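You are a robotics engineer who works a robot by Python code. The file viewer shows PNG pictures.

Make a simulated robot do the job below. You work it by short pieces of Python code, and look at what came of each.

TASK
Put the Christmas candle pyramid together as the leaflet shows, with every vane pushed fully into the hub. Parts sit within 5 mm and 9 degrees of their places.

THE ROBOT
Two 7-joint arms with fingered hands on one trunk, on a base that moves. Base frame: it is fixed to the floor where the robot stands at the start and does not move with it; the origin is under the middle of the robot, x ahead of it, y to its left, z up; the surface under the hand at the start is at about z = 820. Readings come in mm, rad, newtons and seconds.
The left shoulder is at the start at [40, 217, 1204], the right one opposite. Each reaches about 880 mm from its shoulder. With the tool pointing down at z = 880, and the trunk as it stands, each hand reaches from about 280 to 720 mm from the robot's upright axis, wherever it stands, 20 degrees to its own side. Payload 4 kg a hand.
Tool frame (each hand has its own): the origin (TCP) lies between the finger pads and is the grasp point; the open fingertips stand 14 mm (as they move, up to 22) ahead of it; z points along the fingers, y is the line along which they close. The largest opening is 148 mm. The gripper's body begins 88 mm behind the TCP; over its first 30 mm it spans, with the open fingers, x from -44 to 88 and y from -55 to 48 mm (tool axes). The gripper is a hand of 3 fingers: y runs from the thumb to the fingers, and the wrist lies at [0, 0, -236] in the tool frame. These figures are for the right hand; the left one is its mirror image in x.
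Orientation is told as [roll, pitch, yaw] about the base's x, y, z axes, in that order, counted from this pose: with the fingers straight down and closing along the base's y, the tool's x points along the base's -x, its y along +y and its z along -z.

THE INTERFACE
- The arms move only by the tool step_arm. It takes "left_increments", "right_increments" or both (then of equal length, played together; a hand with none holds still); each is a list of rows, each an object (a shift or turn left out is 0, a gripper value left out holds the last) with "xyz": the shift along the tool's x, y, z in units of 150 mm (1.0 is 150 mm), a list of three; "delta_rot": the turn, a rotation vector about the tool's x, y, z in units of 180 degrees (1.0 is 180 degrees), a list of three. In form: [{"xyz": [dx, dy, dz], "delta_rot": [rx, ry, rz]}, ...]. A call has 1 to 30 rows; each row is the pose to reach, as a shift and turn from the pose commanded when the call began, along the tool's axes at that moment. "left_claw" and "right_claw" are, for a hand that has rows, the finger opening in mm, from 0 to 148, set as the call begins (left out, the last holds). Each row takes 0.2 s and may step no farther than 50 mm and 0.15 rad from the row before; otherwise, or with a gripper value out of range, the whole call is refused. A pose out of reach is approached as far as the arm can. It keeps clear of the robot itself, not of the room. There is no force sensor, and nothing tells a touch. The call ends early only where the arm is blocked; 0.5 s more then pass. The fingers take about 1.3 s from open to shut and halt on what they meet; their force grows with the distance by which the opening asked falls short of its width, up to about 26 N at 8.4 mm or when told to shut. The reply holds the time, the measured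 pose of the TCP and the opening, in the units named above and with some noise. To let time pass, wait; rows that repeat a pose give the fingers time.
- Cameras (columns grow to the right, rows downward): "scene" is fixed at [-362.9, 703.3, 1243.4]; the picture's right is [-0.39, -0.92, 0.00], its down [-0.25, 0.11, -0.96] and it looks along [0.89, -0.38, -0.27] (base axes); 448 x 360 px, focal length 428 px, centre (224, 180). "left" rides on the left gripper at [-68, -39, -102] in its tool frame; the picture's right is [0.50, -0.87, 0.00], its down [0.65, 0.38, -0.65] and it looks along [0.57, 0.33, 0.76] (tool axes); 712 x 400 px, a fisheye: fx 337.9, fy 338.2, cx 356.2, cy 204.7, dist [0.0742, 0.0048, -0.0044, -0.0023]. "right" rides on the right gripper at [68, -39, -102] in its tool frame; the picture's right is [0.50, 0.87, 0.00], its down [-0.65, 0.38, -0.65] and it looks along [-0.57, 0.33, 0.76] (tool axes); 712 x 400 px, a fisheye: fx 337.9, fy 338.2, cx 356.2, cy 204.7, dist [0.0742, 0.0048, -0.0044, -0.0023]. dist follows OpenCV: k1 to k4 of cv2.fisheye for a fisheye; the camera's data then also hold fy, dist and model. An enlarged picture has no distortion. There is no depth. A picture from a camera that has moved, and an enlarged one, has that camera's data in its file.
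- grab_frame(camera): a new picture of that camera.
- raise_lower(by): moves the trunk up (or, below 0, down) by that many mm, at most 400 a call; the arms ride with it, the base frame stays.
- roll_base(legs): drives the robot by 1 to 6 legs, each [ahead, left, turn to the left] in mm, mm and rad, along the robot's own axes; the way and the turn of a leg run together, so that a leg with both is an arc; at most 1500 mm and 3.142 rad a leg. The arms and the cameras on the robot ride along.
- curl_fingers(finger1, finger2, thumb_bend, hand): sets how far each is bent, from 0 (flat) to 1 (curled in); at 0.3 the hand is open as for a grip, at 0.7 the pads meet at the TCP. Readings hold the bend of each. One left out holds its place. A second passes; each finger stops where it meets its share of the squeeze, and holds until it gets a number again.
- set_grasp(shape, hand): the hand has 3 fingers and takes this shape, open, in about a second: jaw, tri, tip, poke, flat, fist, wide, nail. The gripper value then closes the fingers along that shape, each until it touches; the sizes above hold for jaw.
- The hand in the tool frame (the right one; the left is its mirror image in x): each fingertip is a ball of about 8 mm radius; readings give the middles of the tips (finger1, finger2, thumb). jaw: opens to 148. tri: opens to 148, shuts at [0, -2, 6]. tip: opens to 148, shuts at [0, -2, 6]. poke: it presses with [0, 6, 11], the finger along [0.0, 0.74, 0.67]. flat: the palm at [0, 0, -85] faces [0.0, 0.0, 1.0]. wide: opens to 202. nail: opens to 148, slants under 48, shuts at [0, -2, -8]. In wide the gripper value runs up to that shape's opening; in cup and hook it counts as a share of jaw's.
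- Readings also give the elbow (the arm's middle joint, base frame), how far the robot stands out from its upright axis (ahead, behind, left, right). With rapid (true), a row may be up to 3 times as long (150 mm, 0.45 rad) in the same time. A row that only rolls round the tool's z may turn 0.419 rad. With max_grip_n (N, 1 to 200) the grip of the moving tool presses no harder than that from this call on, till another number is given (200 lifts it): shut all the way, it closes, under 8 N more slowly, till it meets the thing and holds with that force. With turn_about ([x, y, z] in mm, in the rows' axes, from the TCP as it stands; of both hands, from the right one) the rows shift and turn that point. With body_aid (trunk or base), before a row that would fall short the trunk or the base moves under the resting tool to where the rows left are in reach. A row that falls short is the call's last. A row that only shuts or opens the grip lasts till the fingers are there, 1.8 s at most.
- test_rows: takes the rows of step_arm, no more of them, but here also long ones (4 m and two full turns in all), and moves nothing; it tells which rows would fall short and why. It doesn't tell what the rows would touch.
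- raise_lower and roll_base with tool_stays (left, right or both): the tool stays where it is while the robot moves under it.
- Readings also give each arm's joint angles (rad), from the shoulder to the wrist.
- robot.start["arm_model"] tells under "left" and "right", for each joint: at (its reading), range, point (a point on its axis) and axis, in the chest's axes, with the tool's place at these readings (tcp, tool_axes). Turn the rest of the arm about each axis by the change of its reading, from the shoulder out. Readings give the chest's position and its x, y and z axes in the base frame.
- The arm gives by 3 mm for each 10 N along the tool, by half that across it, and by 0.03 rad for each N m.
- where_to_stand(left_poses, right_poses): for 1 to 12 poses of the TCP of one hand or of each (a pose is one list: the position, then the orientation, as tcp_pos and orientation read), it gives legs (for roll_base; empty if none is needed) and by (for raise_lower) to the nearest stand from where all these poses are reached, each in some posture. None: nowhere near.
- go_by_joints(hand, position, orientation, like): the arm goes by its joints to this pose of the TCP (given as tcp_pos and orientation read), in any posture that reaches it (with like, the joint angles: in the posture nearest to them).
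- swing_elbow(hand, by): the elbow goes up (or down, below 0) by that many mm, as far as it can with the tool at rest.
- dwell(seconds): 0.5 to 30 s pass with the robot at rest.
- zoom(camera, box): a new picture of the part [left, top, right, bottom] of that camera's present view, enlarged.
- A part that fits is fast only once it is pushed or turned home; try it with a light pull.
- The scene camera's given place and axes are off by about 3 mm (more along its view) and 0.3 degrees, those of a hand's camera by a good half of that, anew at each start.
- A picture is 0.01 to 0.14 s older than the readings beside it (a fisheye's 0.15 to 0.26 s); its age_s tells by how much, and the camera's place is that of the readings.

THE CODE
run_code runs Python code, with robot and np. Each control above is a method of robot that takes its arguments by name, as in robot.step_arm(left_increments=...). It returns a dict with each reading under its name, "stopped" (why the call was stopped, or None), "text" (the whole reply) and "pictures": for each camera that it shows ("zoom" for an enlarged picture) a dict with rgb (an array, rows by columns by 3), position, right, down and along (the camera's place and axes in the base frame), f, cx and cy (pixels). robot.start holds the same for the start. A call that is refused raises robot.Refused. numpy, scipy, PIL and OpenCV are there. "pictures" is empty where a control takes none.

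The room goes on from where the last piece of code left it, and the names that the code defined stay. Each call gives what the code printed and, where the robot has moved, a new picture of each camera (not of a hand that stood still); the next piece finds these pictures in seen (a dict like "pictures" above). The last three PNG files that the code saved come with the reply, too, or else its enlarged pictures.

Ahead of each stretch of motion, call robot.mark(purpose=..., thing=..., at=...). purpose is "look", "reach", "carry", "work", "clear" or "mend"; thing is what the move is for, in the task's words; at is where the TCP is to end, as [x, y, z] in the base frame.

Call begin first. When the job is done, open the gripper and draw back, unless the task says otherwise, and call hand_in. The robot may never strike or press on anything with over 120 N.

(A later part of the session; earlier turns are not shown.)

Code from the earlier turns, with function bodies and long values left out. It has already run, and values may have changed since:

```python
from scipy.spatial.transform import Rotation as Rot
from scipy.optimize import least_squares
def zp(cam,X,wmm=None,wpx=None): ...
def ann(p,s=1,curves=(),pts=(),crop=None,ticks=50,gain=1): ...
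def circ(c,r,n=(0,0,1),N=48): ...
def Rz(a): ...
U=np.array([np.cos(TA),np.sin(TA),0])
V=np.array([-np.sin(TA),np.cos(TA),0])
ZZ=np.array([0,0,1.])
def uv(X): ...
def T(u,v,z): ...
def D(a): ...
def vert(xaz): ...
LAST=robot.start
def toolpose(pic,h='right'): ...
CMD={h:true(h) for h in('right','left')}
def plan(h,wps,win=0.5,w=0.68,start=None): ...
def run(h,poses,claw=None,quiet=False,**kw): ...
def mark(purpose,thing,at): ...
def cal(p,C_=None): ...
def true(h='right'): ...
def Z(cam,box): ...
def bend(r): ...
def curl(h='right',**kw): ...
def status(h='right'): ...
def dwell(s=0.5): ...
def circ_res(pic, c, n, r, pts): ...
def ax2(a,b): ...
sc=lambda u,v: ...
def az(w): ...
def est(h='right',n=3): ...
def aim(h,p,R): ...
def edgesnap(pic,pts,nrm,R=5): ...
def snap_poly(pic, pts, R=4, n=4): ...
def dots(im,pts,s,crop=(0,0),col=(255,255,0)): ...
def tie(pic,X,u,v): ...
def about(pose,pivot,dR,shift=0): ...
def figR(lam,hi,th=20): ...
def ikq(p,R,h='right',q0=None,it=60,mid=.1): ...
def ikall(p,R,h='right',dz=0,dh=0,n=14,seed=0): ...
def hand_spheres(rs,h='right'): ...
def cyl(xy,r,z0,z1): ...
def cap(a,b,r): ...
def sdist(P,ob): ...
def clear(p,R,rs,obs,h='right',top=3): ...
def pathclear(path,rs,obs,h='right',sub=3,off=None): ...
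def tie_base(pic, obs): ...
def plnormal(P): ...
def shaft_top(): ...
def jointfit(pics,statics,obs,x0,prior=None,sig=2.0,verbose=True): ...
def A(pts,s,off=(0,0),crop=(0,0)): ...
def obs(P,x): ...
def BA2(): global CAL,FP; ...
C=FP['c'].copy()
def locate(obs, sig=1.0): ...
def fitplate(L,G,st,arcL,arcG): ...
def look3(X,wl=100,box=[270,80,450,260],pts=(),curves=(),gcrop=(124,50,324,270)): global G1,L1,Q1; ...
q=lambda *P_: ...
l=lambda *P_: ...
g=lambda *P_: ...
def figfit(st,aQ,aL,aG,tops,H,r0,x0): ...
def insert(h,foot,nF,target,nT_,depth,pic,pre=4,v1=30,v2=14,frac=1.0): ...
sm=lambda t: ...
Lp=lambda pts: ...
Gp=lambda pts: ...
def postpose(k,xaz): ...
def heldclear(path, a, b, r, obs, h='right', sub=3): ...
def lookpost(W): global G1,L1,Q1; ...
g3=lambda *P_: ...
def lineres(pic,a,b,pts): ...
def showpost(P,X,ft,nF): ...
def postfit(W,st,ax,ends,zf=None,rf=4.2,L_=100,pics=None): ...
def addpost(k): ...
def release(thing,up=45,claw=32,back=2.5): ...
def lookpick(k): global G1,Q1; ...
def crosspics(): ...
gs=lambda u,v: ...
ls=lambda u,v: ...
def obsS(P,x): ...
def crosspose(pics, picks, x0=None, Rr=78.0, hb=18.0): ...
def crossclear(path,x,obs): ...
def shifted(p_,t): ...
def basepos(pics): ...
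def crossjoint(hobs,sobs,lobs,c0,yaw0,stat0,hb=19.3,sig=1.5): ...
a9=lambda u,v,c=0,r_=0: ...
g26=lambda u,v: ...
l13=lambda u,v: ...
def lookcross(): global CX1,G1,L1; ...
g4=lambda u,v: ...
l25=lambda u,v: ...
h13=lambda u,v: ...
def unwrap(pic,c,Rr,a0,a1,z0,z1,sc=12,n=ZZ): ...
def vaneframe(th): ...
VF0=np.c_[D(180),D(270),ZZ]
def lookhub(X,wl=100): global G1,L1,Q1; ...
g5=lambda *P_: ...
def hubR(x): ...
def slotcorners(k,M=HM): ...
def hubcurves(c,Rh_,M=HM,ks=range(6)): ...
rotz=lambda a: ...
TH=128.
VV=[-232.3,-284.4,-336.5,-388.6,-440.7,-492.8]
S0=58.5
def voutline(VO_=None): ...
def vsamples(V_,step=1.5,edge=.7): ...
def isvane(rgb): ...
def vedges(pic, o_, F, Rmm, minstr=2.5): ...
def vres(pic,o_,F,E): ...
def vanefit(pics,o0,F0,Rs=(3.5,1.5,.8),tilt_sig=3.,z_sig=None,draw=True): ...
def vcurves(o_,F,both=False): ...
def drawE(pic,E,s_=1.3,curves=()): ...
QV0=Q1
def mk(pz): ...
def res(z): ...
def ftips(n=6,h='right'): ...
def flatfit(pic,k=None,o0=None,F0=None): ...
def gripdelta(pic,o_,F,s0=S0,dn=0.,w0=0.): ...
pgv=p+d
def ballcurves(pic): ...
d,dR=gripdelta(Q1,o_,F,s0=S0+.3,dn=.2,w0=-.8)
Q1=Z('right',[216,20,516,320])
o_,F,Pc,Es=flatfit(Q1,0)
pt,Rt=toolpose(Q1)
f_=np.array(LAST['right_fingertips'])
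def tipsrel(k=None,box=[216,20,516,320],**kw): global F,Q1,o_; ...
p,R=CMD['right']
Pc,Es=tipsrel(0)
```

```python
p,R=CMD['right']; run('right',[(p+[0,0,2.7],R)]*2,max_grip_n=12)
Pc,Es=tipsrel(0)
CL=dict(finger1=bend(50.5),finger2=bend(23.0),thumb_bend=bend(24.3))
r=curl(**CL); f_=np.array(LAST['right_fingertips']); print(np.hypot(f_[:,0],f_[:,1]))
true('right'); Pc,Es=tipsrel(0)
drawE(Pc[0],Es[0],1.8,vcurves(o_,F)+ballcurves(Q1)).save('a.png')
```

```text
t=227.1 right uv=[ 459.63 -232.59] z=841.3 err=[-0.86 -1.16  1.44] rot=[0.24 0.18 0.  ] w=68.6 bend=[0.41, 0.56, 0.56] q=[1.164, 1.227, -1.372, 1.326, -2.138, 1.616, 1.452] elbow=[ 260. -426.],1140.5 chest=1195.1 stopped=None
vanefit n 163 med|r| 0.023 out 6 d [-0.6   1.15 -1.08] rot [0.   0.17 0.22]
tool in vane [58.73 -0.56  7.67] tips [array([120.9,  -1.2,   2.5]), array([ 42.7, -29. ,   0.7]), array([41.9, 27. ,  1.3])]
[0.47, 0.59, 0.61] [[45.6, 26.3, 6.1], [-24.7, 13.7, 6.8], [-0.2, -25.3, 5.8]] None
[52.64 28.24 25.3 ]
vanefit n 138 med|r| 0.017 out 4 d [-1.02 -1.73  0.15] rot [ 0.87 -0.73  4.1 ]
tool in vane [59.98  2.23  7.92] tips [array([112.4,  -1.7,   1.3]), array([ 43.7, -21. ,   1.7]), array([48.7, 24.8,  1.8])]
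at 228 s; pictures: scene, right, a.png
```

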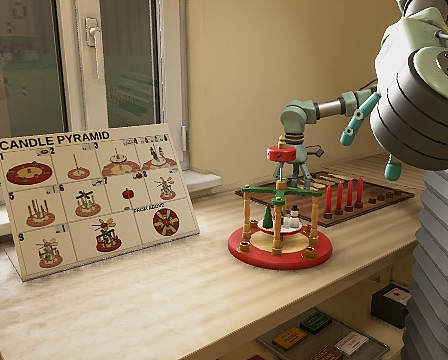

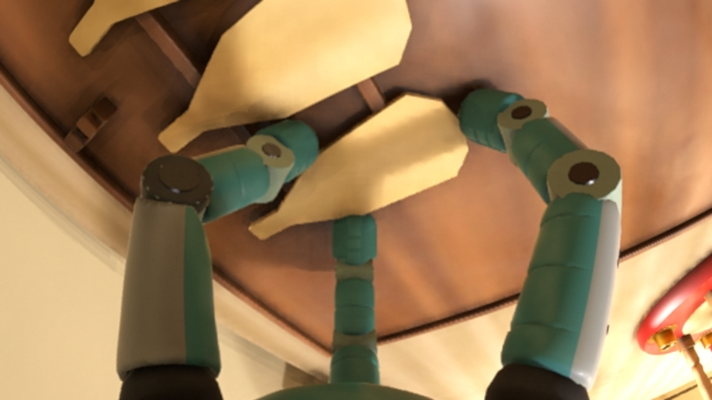

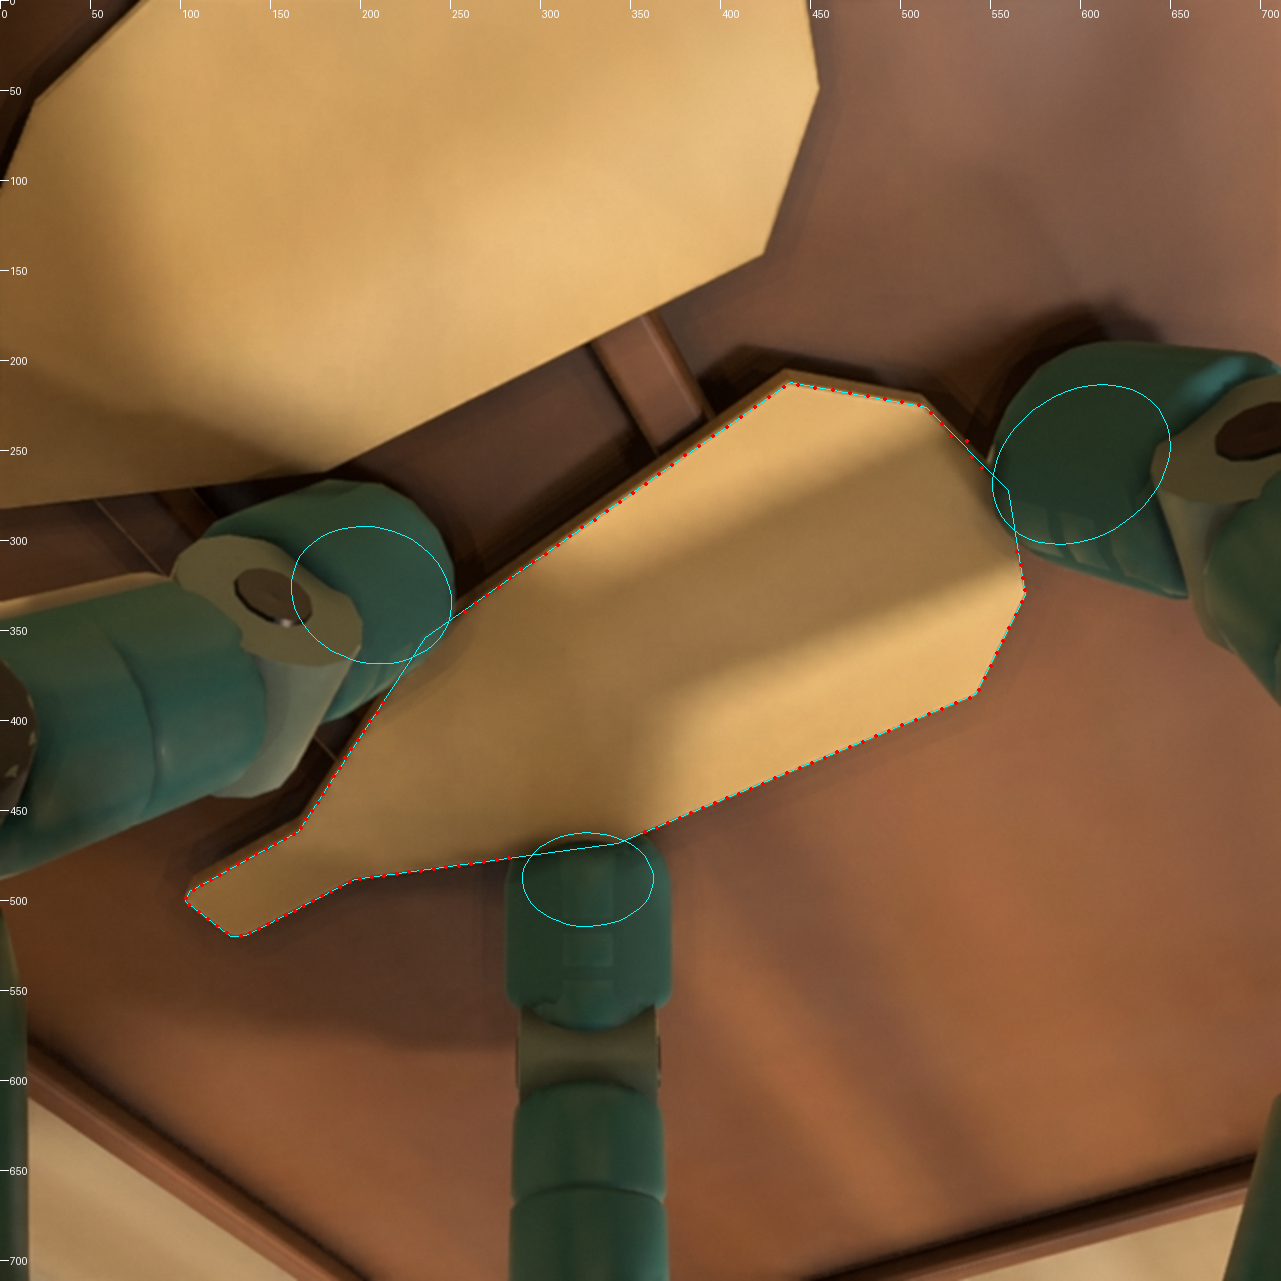

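```python
pt,Rt=toolpose(Q1); VREL=(Rt.T@(o_-pt),Rt.T@F)
def inhand(boxes=([216,60,496,290],),Rs=(3.5,1.5,.8),draw='a.png'):
    global VREL,QV
    QV=[Z('right',b) for b in boxes]; pt,Rt=toolpose(QV[0])
    o1,F1,Pc,Es=vanefit(QV,pt+Rt@VREL[0],Rt@VREL[1],Rs=Rs,tilt_sig=5)
    VREL=(Rt.T@(o1-pt),Rt.T@F1); dr=np.degrees(Rot.from_matrix((VF0.T@vert(210))@VREL[1]).as_rotvec())
    print('tool in vane',(F1.T@(pt-o1)).round(2),'vane rot vs nominal',dr.round(2),'tips',[(F1.T@(pt+Rt@f-o1)).round(1) for f in np.array(LAST['right_fingertips'])])
    if draw: drawE(Pc[0],Es[0],1.8,vcurves(o1,F1)).save(draw)
    return o1,F1
p,R=CMD['right']; mark('carry','first vane',C*[1,1,0]+D(TH)*75+[0,0,1050])
run('right',plan('right',[(p+[0,0,6],R,25),(p+[0,0,22],R,60)],win=.3))
o1,F1=inhand(); print(o1[2],np.degrees(F1[:2,2]))
```

```text
t=229.8 right uv=[ 458.57 -232.96] z=863.4 err=[-1.79 -1.79  1.52] rot=[ 0.11  0.23 -0.  ] w=51.7 bend=[0.47, 0.6, 0.61] q=[1.21, 1.243, -1.374, 1.353, -2.159, 1.679, 1.435] elbow=[ 262. -432.],1150.6 chest=1196.1 stopped=None
vanefit n 23 med|r| 0.236 out 11 d [-0.21 -1.27 -0.83] rot [-0.01 -3.81  1.79]
tool in vane [60.87  3.33  8.38] vane rot vs nominal [ 1.19 -4.46  5.89] tips [array([110.7,  -1.5,  -1.1]), array([ 44.4, -17. ,   3.5]), array([49.9, 26.2,  3. ])]
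849.6473054538947 [4.15 2.35]
at 230 s; pictures: scene, right, a.png
```

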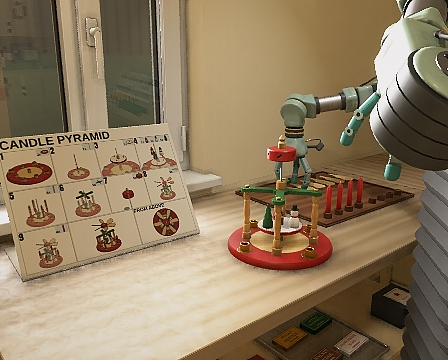

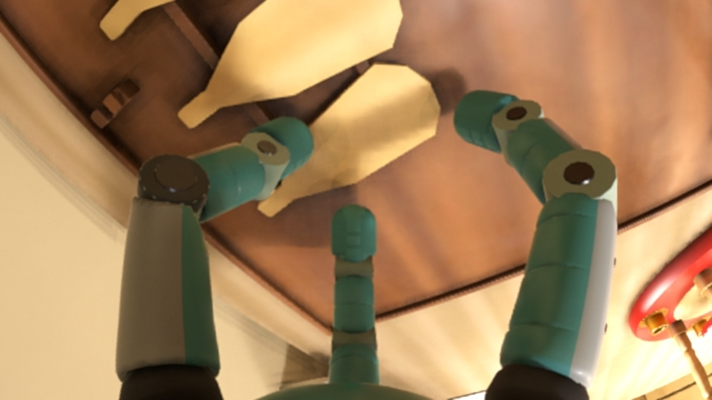

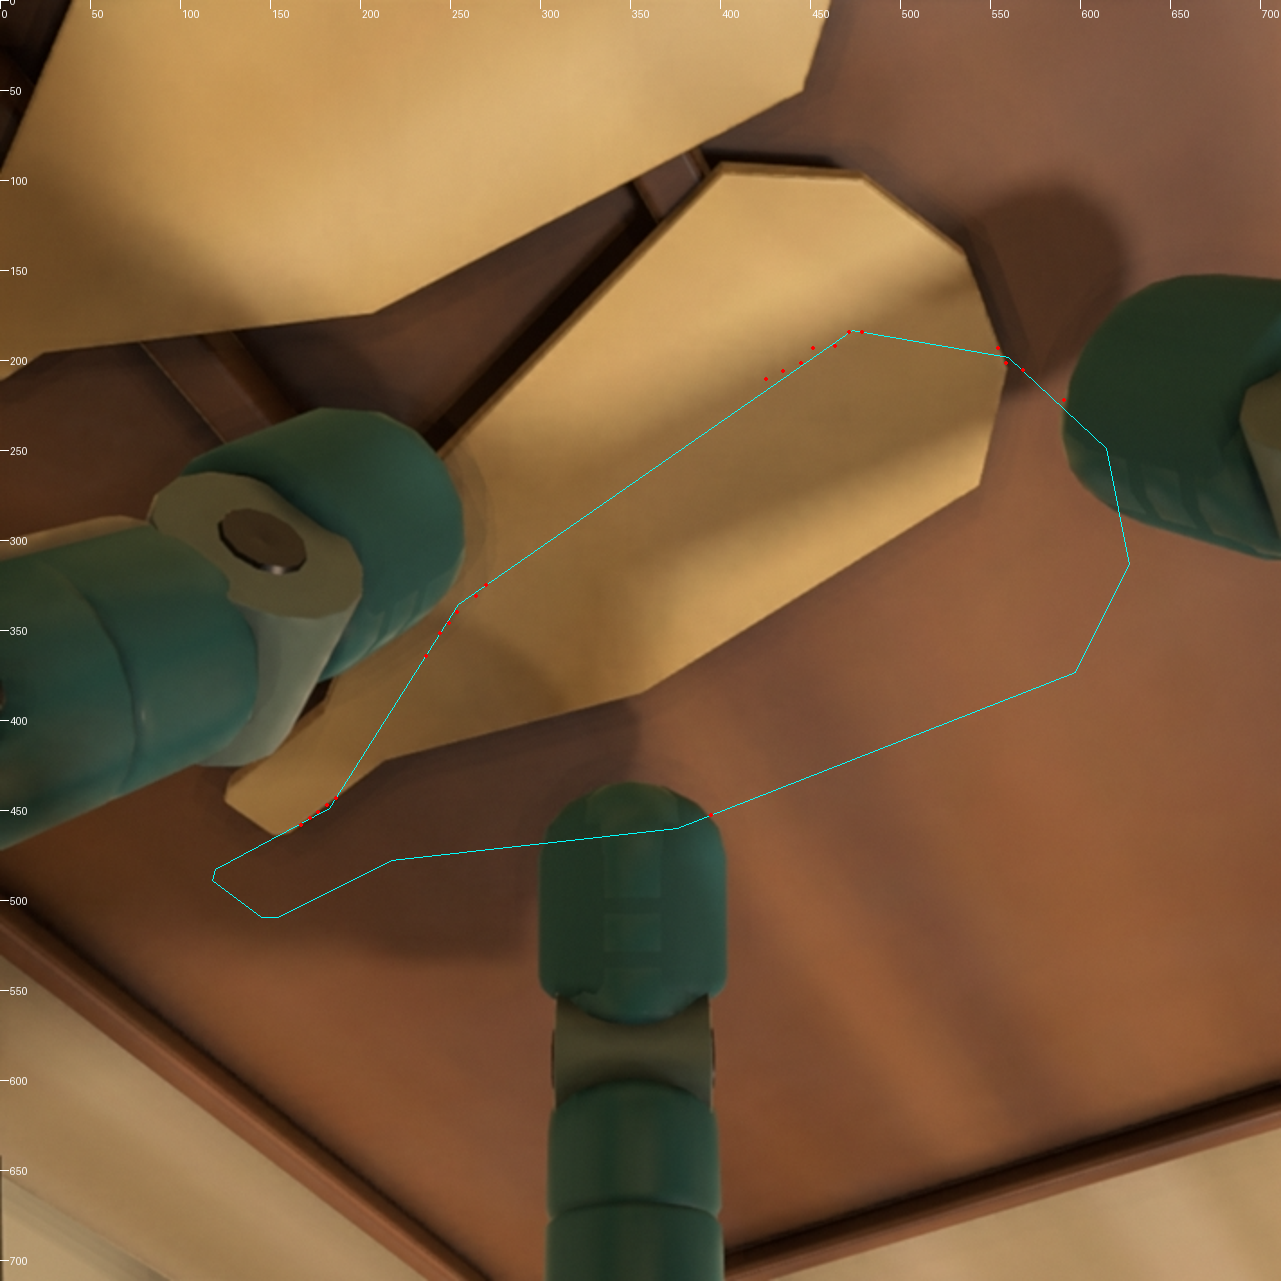

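```python
Q1=Z('right',[216,20,516,320])
def planarfit(pic,o0,yaw0,Rs=(5,2.5,1.2,.8)):
    Pc=cal(pic); x=np.r_[0,0,0,yaw0]; cen=np.array([55,0,0.])
    def pose(x):
        F=Rz(x[3])@VF0; return o0+VF0@cen+x[:3]-F@cen,F
    for Rm in Rs:
        o_,F=pose(x); E=vedges(Pc,o_,F,Rm)
        s=least_squares(lambda x:[e/.08 for e in vres(Pc,*pose(x),E)]+[x[2]/1.0],x,loss='cauchy' if Rm<3 else 'soft_l1'); x=s.x
    o_,F=pose(x); print('planar n',len(E),'med',(np.median(np.abs(s.fun))*.08).round(3),'x',x.round(2)); return o_,F,Pc,E
def outdist(P2):
    V_=voutline(); a=V_; b=np.roll(V_,-1,0); d=b-a; t=np.clip(((P2-a)*d).sum(1)/(d*d).sum(1),0,1); e=a+d*t[:,None]-P2; return np.linalg.norm(e,axis=1).min()
o_,F,Pc,E=planarfit(Q1,T(517.5,VV[0],833.3),12)
pt,Rt=toolpose(Q1); f_=np.array(LAST['right_fingertips']); print(f_,np.hypot(f_[:,0],f_[:,1]))
tv=[F.T@(pt+Rt@f-o_) for f in f_]; print([t.round(1) for t in tv],[outdist(t[:2]).round(1) for t in tv])
drawE(Pc,E,1.5,vcurves(o_,F)).save('a.png')
```

```text
planar n 142 med 0.036 x [ 4.43 -0.82  0.64 11.49]
[[ 44.1  24.9   5.6]
 [-22.9  11.9   6.5]
 [ -0.2 -25.3   5.8]] [50.64 25.81 25.3 ]
[array([112.5, -12.4,  23.7]), array([ 44.8, -21.3,  22.6]), array([54.6, 21.1, 23.2])] [np.float64(9.3), np.float64(5.2), np.float64(2.9)]
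at 230 s; pictures: a.png
```

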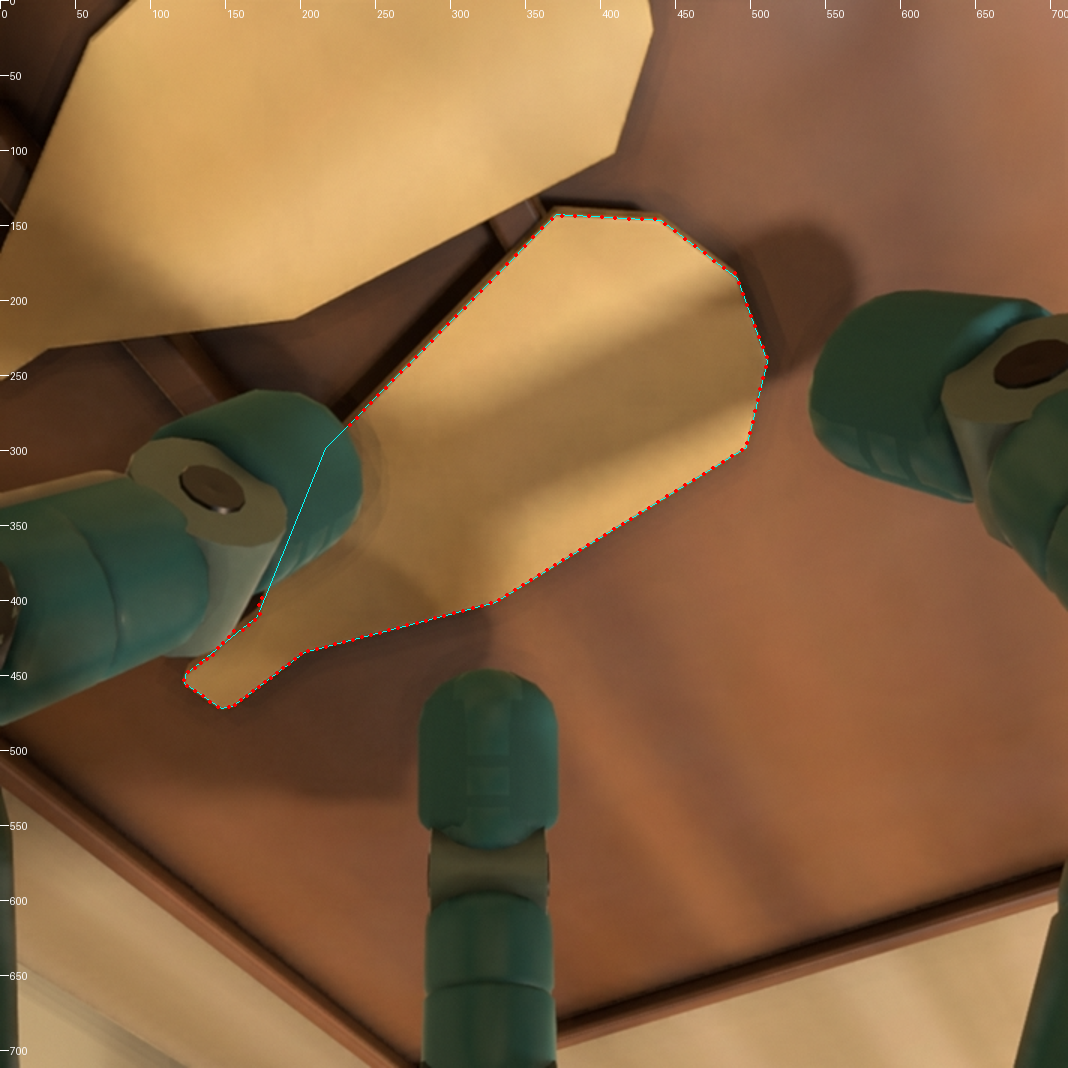

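```python
mark('mend','first vane',o_+F@[68,0,7])
r=curl(finger1=bend(53),finger2=bend(35),thumb_bend=0.572)
f_=np.array(LAST['right_fingertips']); print(np.hypot(f_[:,0],f_[:,1]))
true('right'); Q1=Z('right',[216,20,516,320]); o_,F,Pc,E=planarfit(Q1,T(517.5,VV[0],833.3)+[4.4,-.8,0],11.5)
on,Fn,Pn,En=planarfit(Q1,T(517.5,VV[1],833.3),0,Rs=(3,1.2,.8))
for s0 in (66,67,68,69):
  for w0 in (0,-.7):
    tc=o_+F@[s0,w0,0]; Rtg=F@(VF0.T@vert(210)); b=tc+Rtg@(f_[2]*[1,1,0])
    print(s0,w0,'own',(outdist((F.T@(b-o_))[:2])-8).round(1),'nb',(outdist((Fn.T@(b-on))[:2])-8).round(1),'rail',((Fn.T@(b-on))[0]-32.5-7.5).round(1))
```

```text
[0.45, 0.55, 0.57] [[47.0, 26.6, 6.0], [-30.3, 18.7, 6.0], [0.8, -32.1, 5.7]] None
[54.01 35.61 32.11]
planar n 151 med 0.03 x [ 0.01  0.11  0.36 11.52]
planar n 84 med 0.023 x [ 0.48 -1.3   0.59  0.24]
66 0 own 2.2 nb 2.0 rail 1.0
66 -0.7 own 1.5 nb 2.5 rail 1.2
67 0 own 2.1 nb 1.4 rail 2.0
67 -0.7 own 1.4 nb 2.0 rail 2.2
68 0 own 2.1 nb 0.8 rail 3.0
68 -0.7 own 1.4 nb 1.4 rail 3.1
69 0 own 2.0 nb 0.2 rail 4.0
69 -0.7 own 1.3 nb 0.8 rail 4.1
at 231 s; pictures: scene, right, 605_zoom.png
```

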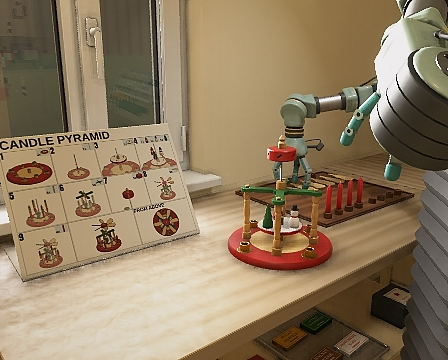

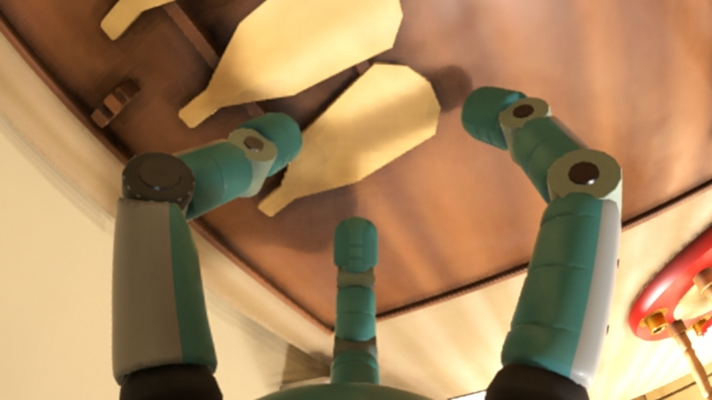

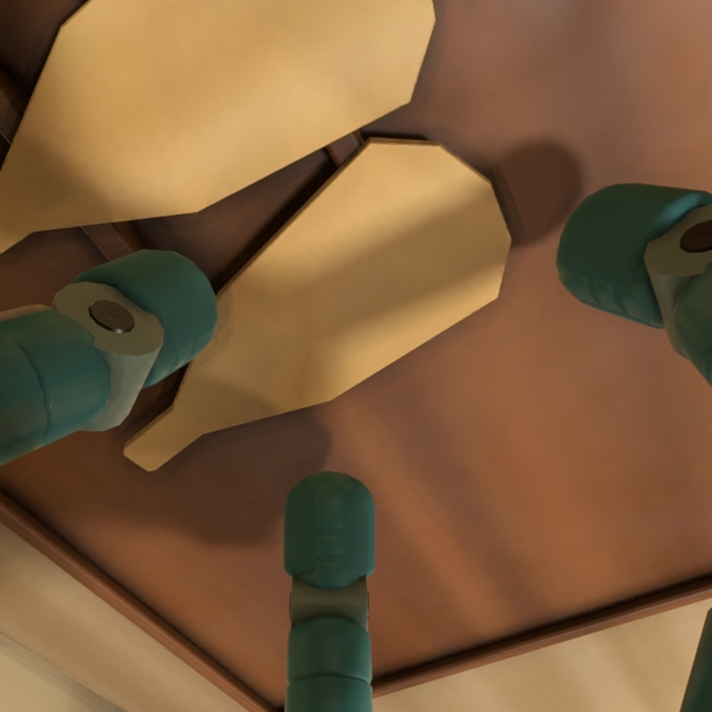

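```python
d,dR=gripdelta(Q1,o_,F,s0=66.7,dn=1.0,w0=-.2); print(d,np.degrees(Rot.from_matrix(dR).as_rotvec()))
p,R=CMD['right']; R1=Rz(np.degrees(Rot.from_matrix(dR).as_rotvec()[2]))@R
run('right',plan('right',[(p+d+[0,0,12],R1,40,.45),(p+d+[0,0,8],R1,20),(p+d,R1,18)],win=.3),max_grip_n=4)
def flatlook(o0,yaw,box=[216,40,516,340],draw='a.png'):
    global Q1,o_,F
    true('right'); Q1=Z('right',box); o_,F,Pc,E=planarfit(Q1,o0,yaw,Rs=(3,1.5,.8)); pt,Rt=toolpose(Q1); f_=np.array(LAST['right_fingertips'])
    tv=[F.T@(pt+Rt@f-o_) for f in f_]; print('tool in vane',(F.T@(pt-o_)).round(2),'tips',[t.round(1) for t in tv],'gaps',[(outdist(t[:2])-8).round(1) for t in tv],'r',np.hypot(f_[:,0],f_[:,1]).round(1))
    if draw: drawE(Pc,E,1.8,vcurves(o_,F)+ballcurves(Q1)).save(draw)
O1=T(517.5,VV[0],833.3)+[4.4,-.7,0]
flatlook(O1,11.5)
```

```text
[ -2.48  -3.93 -22.51] [-0.1  -0.26 11.52]
t=232.7 right uv=[ 454.49 -235.06] z=841.1 err=[-2.74 -0.9   1.74] rot=[-0.12  0.09 -0.22] w=59.9 bend=[0.45, 0.55, 0.58] q=[1.168, 1.237, -1.388, 1.349, -2.135, 1.609, 1.272] elbow=[ 258. -430.],1142.5 chest=1196.1 stopped=None
planar n 158 med 0.026 x [-0.86  0.59 -0.57 11.52]
tool in vane [66.69 -0.8   7.84] tips [array([120.7,  -0.5,   2.1]), array([ 49. , -32.2,   1.2]), array([51.4, 27.5,  2.1])] gaps [np.float64(6.7), np.float64(6.3), np.float64(1.4)] r [54.  36.  32.1]
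at 233 s; pictures: scene, right, a.png
```

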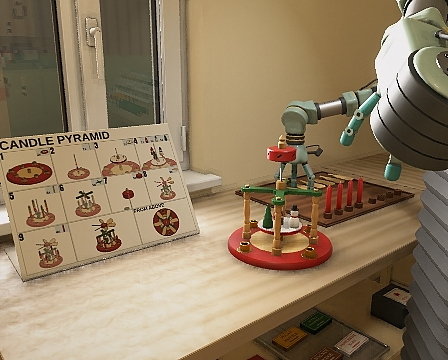

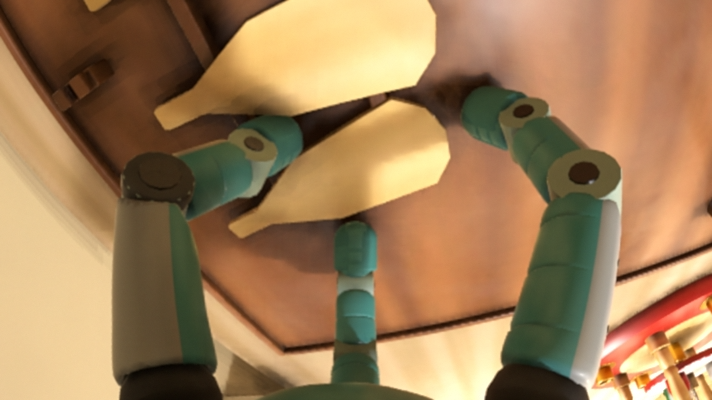

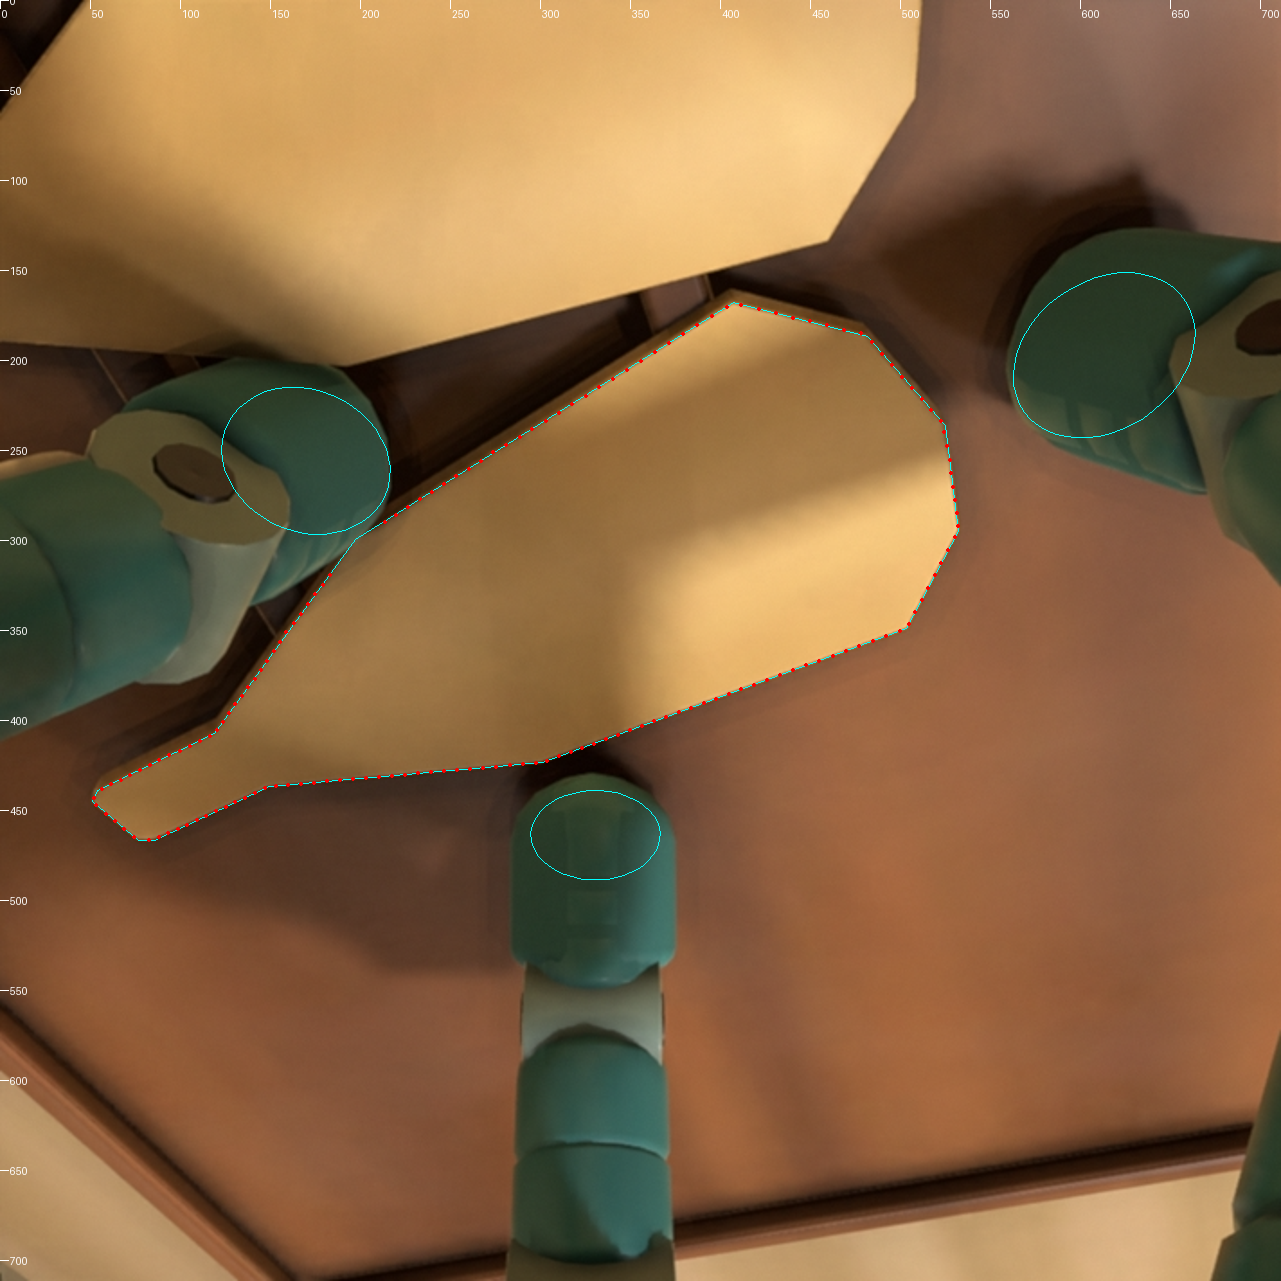

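```python
r=curl(finger1=0.493,finger2=0.603,thumb_bend=0.594); flatlook(O1,11.5,draw=None)
r=dwell(0.5); flatlook(O1,11.5)
```

```text
[0.49, 0.55, 0.6] [[41.7, 23.9, 5.3], [-31.6, 17.6, 6.8], [-0.7, -28.4, 5.6]] None
planar n 67 med 0.309 x [-0.52  4.59 -3.82  5.58]
tool in vane [66.64  3.08 12.47] tips [array([114.4,   8.1,   7.2]), array([ 51.3, -29.7,   5.8]), array([49.5, 25.7,  6.8])] gaps [np.float64(2.1), np.float64(3.7), np.float64(-0.2)] r [48.1 36.2 28.4]
234.2 [0.49, 0.55, 0.59] [[41.7, 23.9, 5.3], [-30.8, 17.4, 7.4], [-0.2, -29.3, 6.0]]
planar n 71 med 0.261 x [-1.37  6.66 -6.95  5.45]
tool in vane [66.78  5.38 15.59] tips [array([114.6,  10.4,  10.3]), array([ 52. , -26.8,   8.3]), array([49.4, 29. ,  9.5])] gaps [np.float64(2.9), np.float64(0.7), np.float64(3.1)] r [48.1 35.4 29.3]
at 234 s; pictures: scene, right, a.png
```

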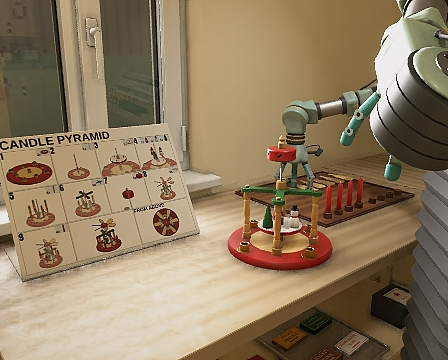

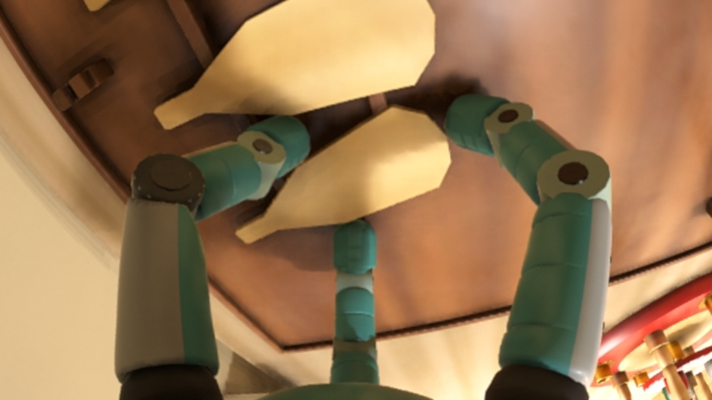

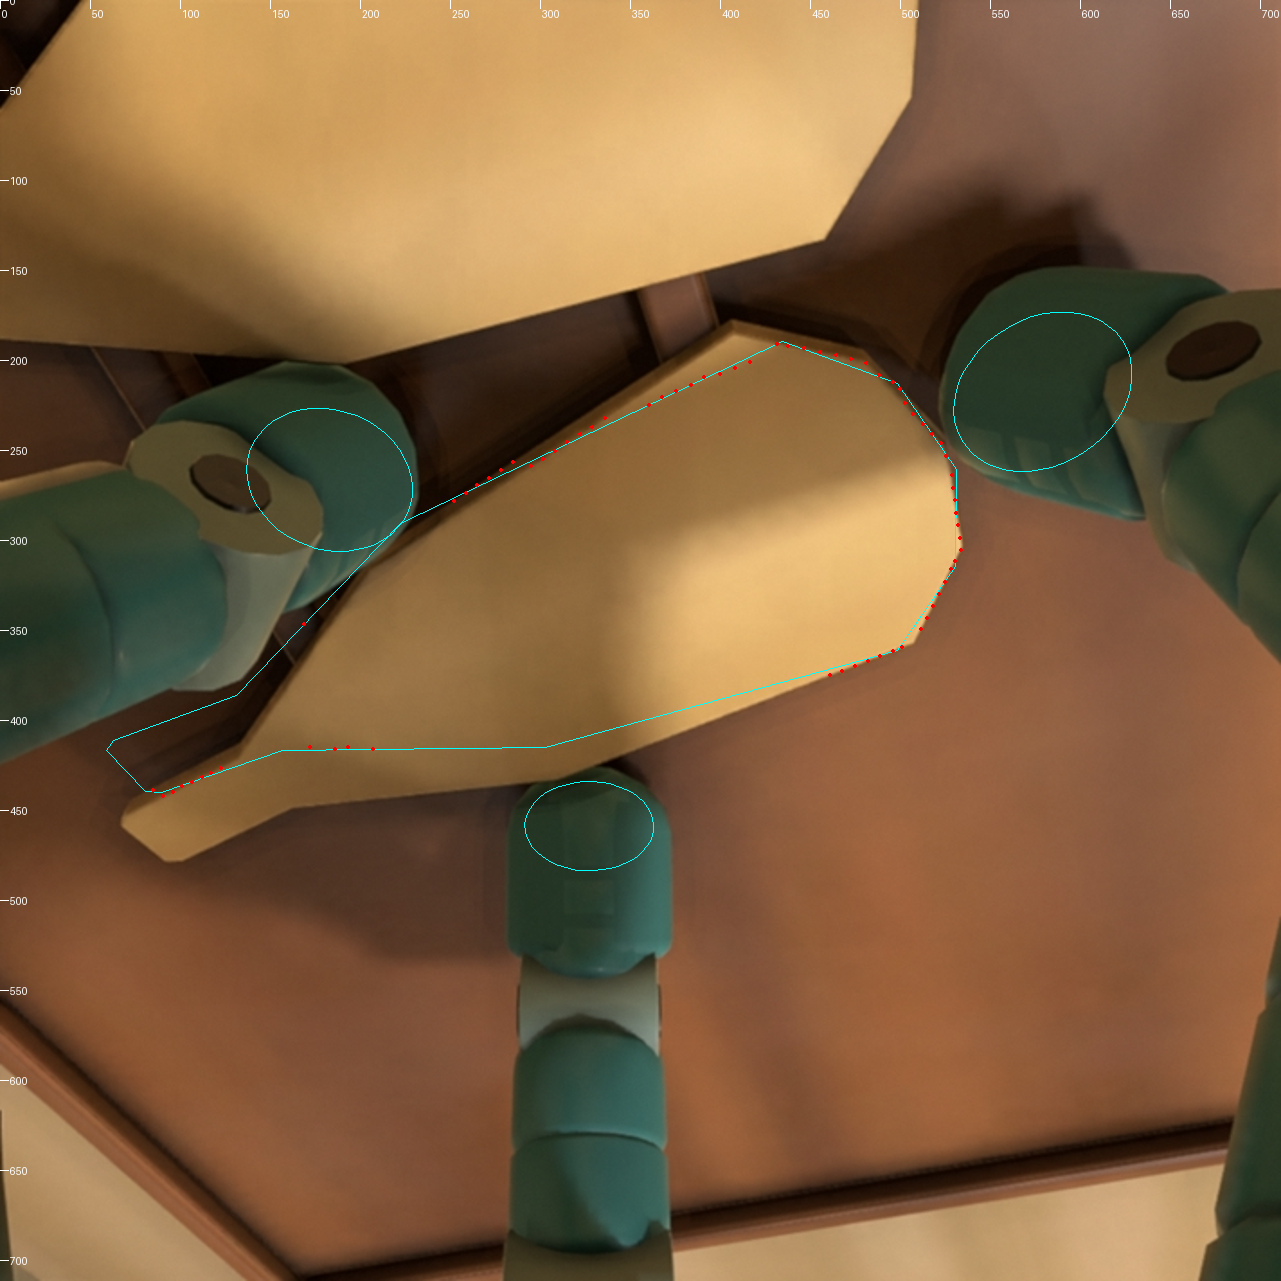

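```python
import inspect
true('right'); Q1=Z('right',[216,40,516,340])
best=None
for dv in (0,1.5,3):
  for du in (0,-1.5,1.5):
    oo,FF,Pc,E=planarfit(Q1,O1+U*du+V*dv,13)
    rr=np.abs(vres(Pc,oo,FF,E)); sc=(rr<0.15).sum()
    if best is None or sc>best[0]: best=(sc,oo,FF,Pc,E)
sc,o_,F,Pc,E=best; print(sc)
pt,Rt=toolpose(Q1); f_=np.array(LAST['right_fingertips'])
tv=[F.T@(pt+Rt@f-o_) for f in f_]; print('tool in vane',(F.T@(pt-o_)).round(2),'tips',[t.round(1) for t in tv],'gaps',[(outdist(t[:2])-8).round(1) for t in tv],'r',np.hypot(f_[:,0],f_[:,1]).round(1))
drawE(Pc,E,2.4,vcurves(o_,F)+ballcurves(Q1)).save('a.png')
status()
```

```text
planar n 119 med 0.041 x [-0.85  5.87  0.11 13.05]
planar n 119 med 0.04 x [ 0.6   6.23  0.11 13.05]
planar n 67 med 0.286 x [-1.16  3.   -1.7   4.52]
planar n 156 med 0.03 x [-0.48  4.42  0.17 13.12]
planar n 156 med 0.03 x [ 0.98  4.79  0.17 13.12]
planar n 156 med 0.03 x [-1.93  4.04  0.17 13.12]
planar n 156 med 0.03 x [-0.11  2.96  0.17 13.12]
planar n 156 med 0.03 x [ 1.35  3.33  0.17 13.12]
planar n 156 med 0.03 x [-1.56  2.59  0.17 13.12]
145
tool in vane [67.49  2.81  8.46] tips [array([115.5,   1.5,   3.2]), array([ 48.6, -27.1,   1.2]), array([53.5, 28.5,  2.4])] gaps [np.float64(1.6), np.float64(1.3), np.float64(2.3)] r [48.1 35.4 29.3]
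t=234.2 right uv=[ 455.13 -234.76] z=841.9 err=[-2.2  -0.44  2.47] rot=[ 0.16  0.17 -0.15] w=51.2 bend=[0.49, 0.55, 0.59] q=[1.166, 1.243, -1.384, 1.353, -2.129, 1.604, 1.271] elbow=[ 260. -430.],1144.7 chest=1196.1 stopped=None
at 234 s; pictures: a.png
```

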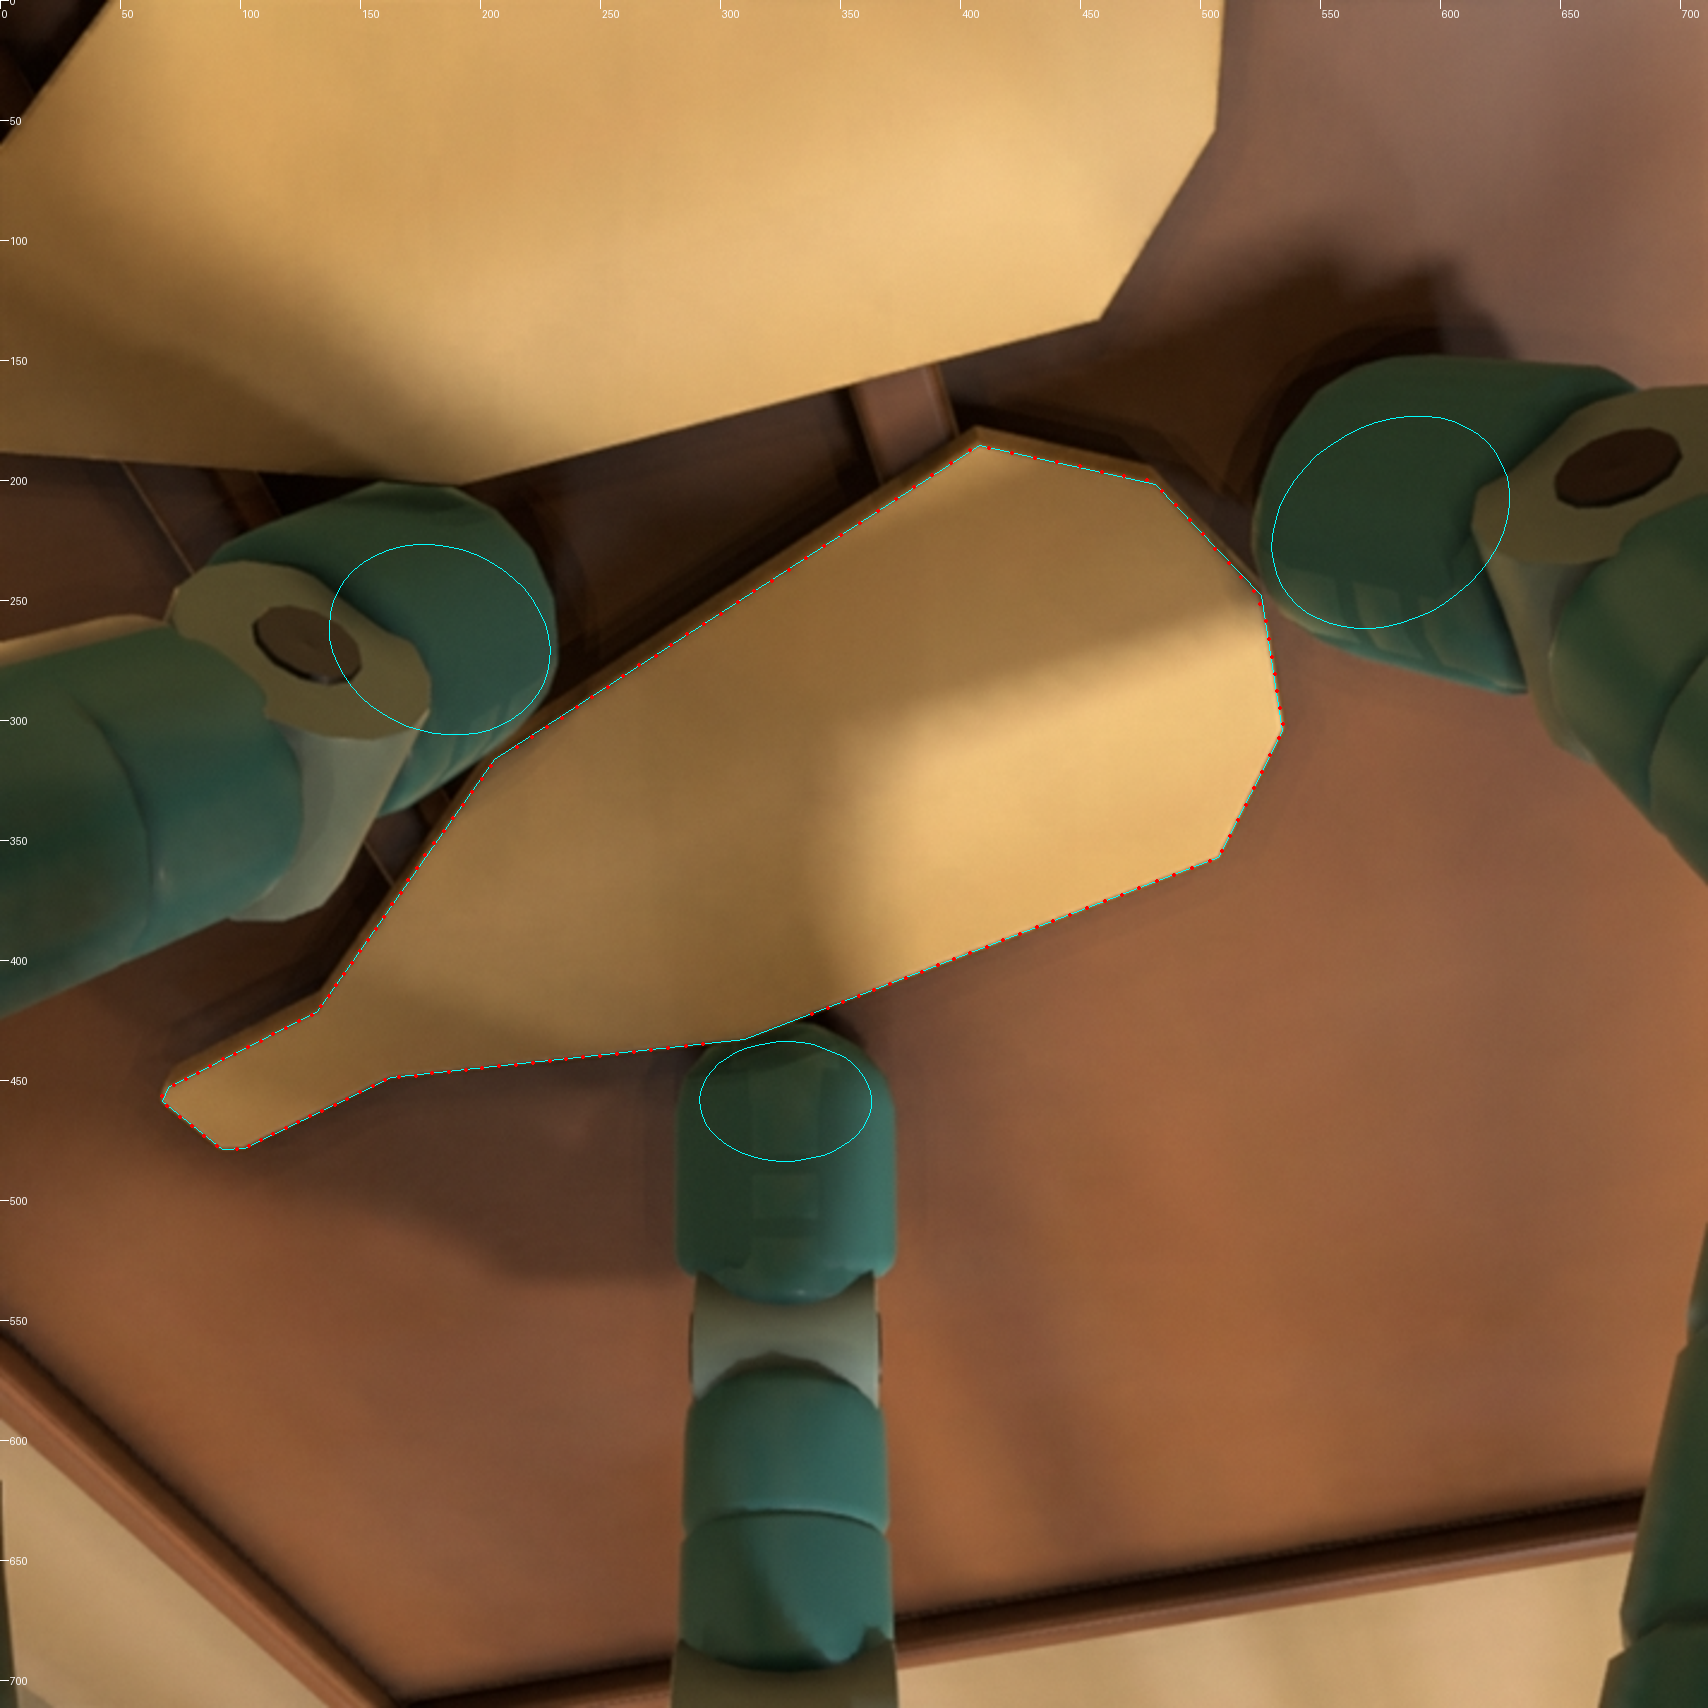

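```python
O1=o_.copy(); YAW1=13.12
ims=[]
for i,f in enumerate(f_):
    tvv=F.T@(pt+Rt@f-o_)
    X=pt+Rt@f
    # toward contact
    d=(o_+F@[67,0,0])-X; d[2]=0; d/=np.linalg.norm(d)
    P=zp('right',X+d*9-ZZ*2,wmm=36)
    ims.append(ann(cal(P),1.0,vcurves(o_,F)+ballcurves(P),[]))
from PIL import Image
W=Image.new('RGB',(sum(i.width for i in ims),ims[0].height)); x=0
for i in ims: W.paste(i,(x,0)); x+=i.width
W.save('a.png')
```

```text
at 234 s; pictures: none, as the robot has not moved
```

View a.png

```text
The path a.png is not an absolute path, it should start with `/`. Maybe you meant /a.png?
```

```python
import os; print(os.getcwd(), W.size, os.listdir('.'))
W.resize((1800,int(W.height*1800/W.width))).save('b.png')
```

```text
/workdir/runs/start0 (2136, 712) ['now.json', '.link', '.new', 'a.png', '.mark', 'c.png', '.shown', 'printed.txt', 'pics', 'b.png']
at 234 s; pictures: b.png
```

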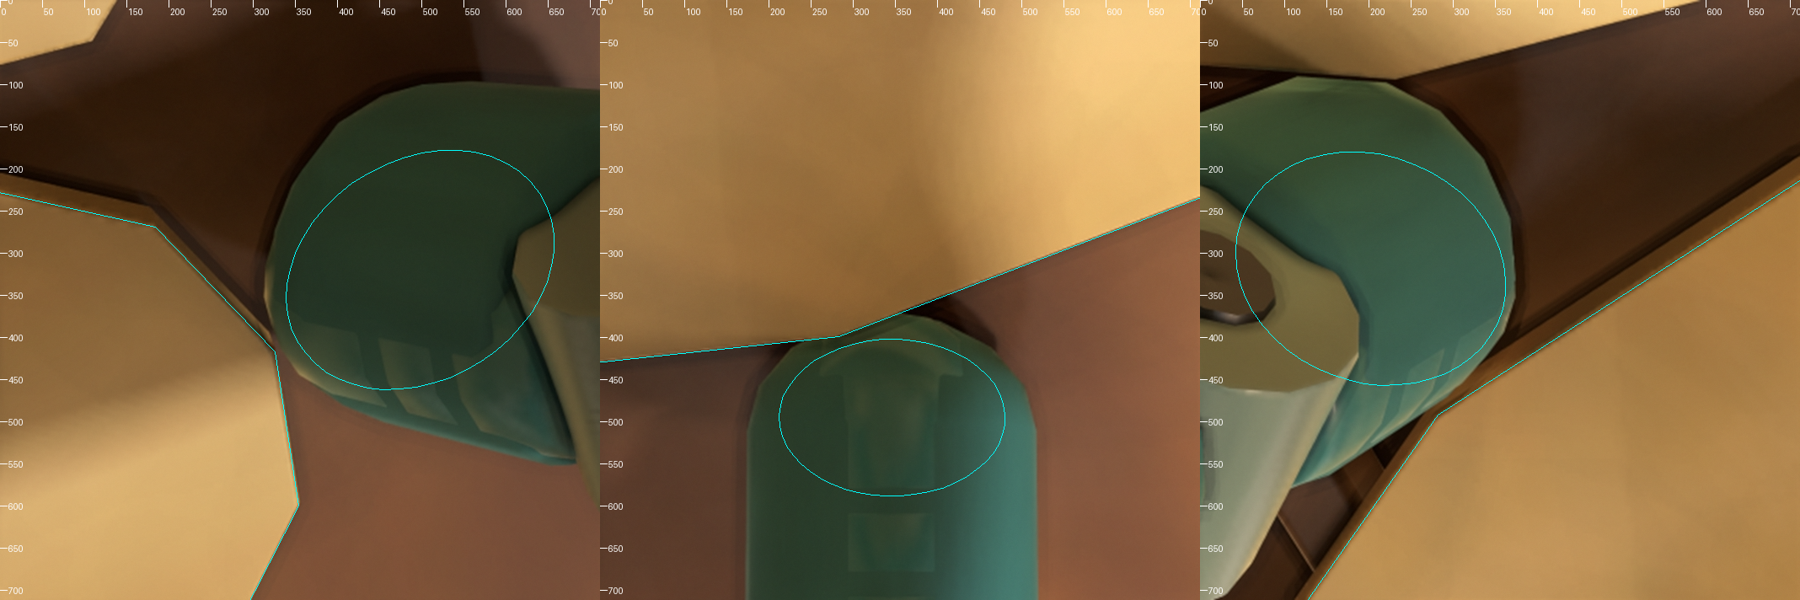

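```python
p,R=CMD['right']
mark('mend','first vane',p+ZZ*1.0)
run('right',[(p+ZZ*1.0,R)],quiet=True)
curl(finger1=0.505,finger2=0.574,thumb_bend=0.610)
flatlook(O1,0+YAW1); status()
```

```text
[0.5, 0.55, 0.62] [[38.3, 22.5, 5.6], [-30.8, 17.4, 7.4], [0.4, -25.3, 5.3]] None
planar n 37 med 0.22 x [-1.64  6.01 -5.65  9.69]
tool in vane [69.   22.45 14.12] tips [array([113.4,  23.4,   8.6]), array([51.9, -8.6,  6.8]), array([56.1, 44.2,  8.7])] gaps [np.float64(7.4), np.float64(1.4), np.float64(17.8)] r [44.4 35.4 25.3]
t=235.4 right uv=[ 455.1 -234.9] z=841.9 err=[-2.19 -0.59  1.47] rot=[ 0.21  0.09 -0.21] w=46.9 bend=[0.5, 0.55, 0.62] q=[1.166, 1.243, -1.384, 1.353, -2.129, 1.604, 1.271] elbow=[ 260. -430.],1144.7 chest=1196.1 stopped=None
at 235 s; pictures: scene, right, a.png
```

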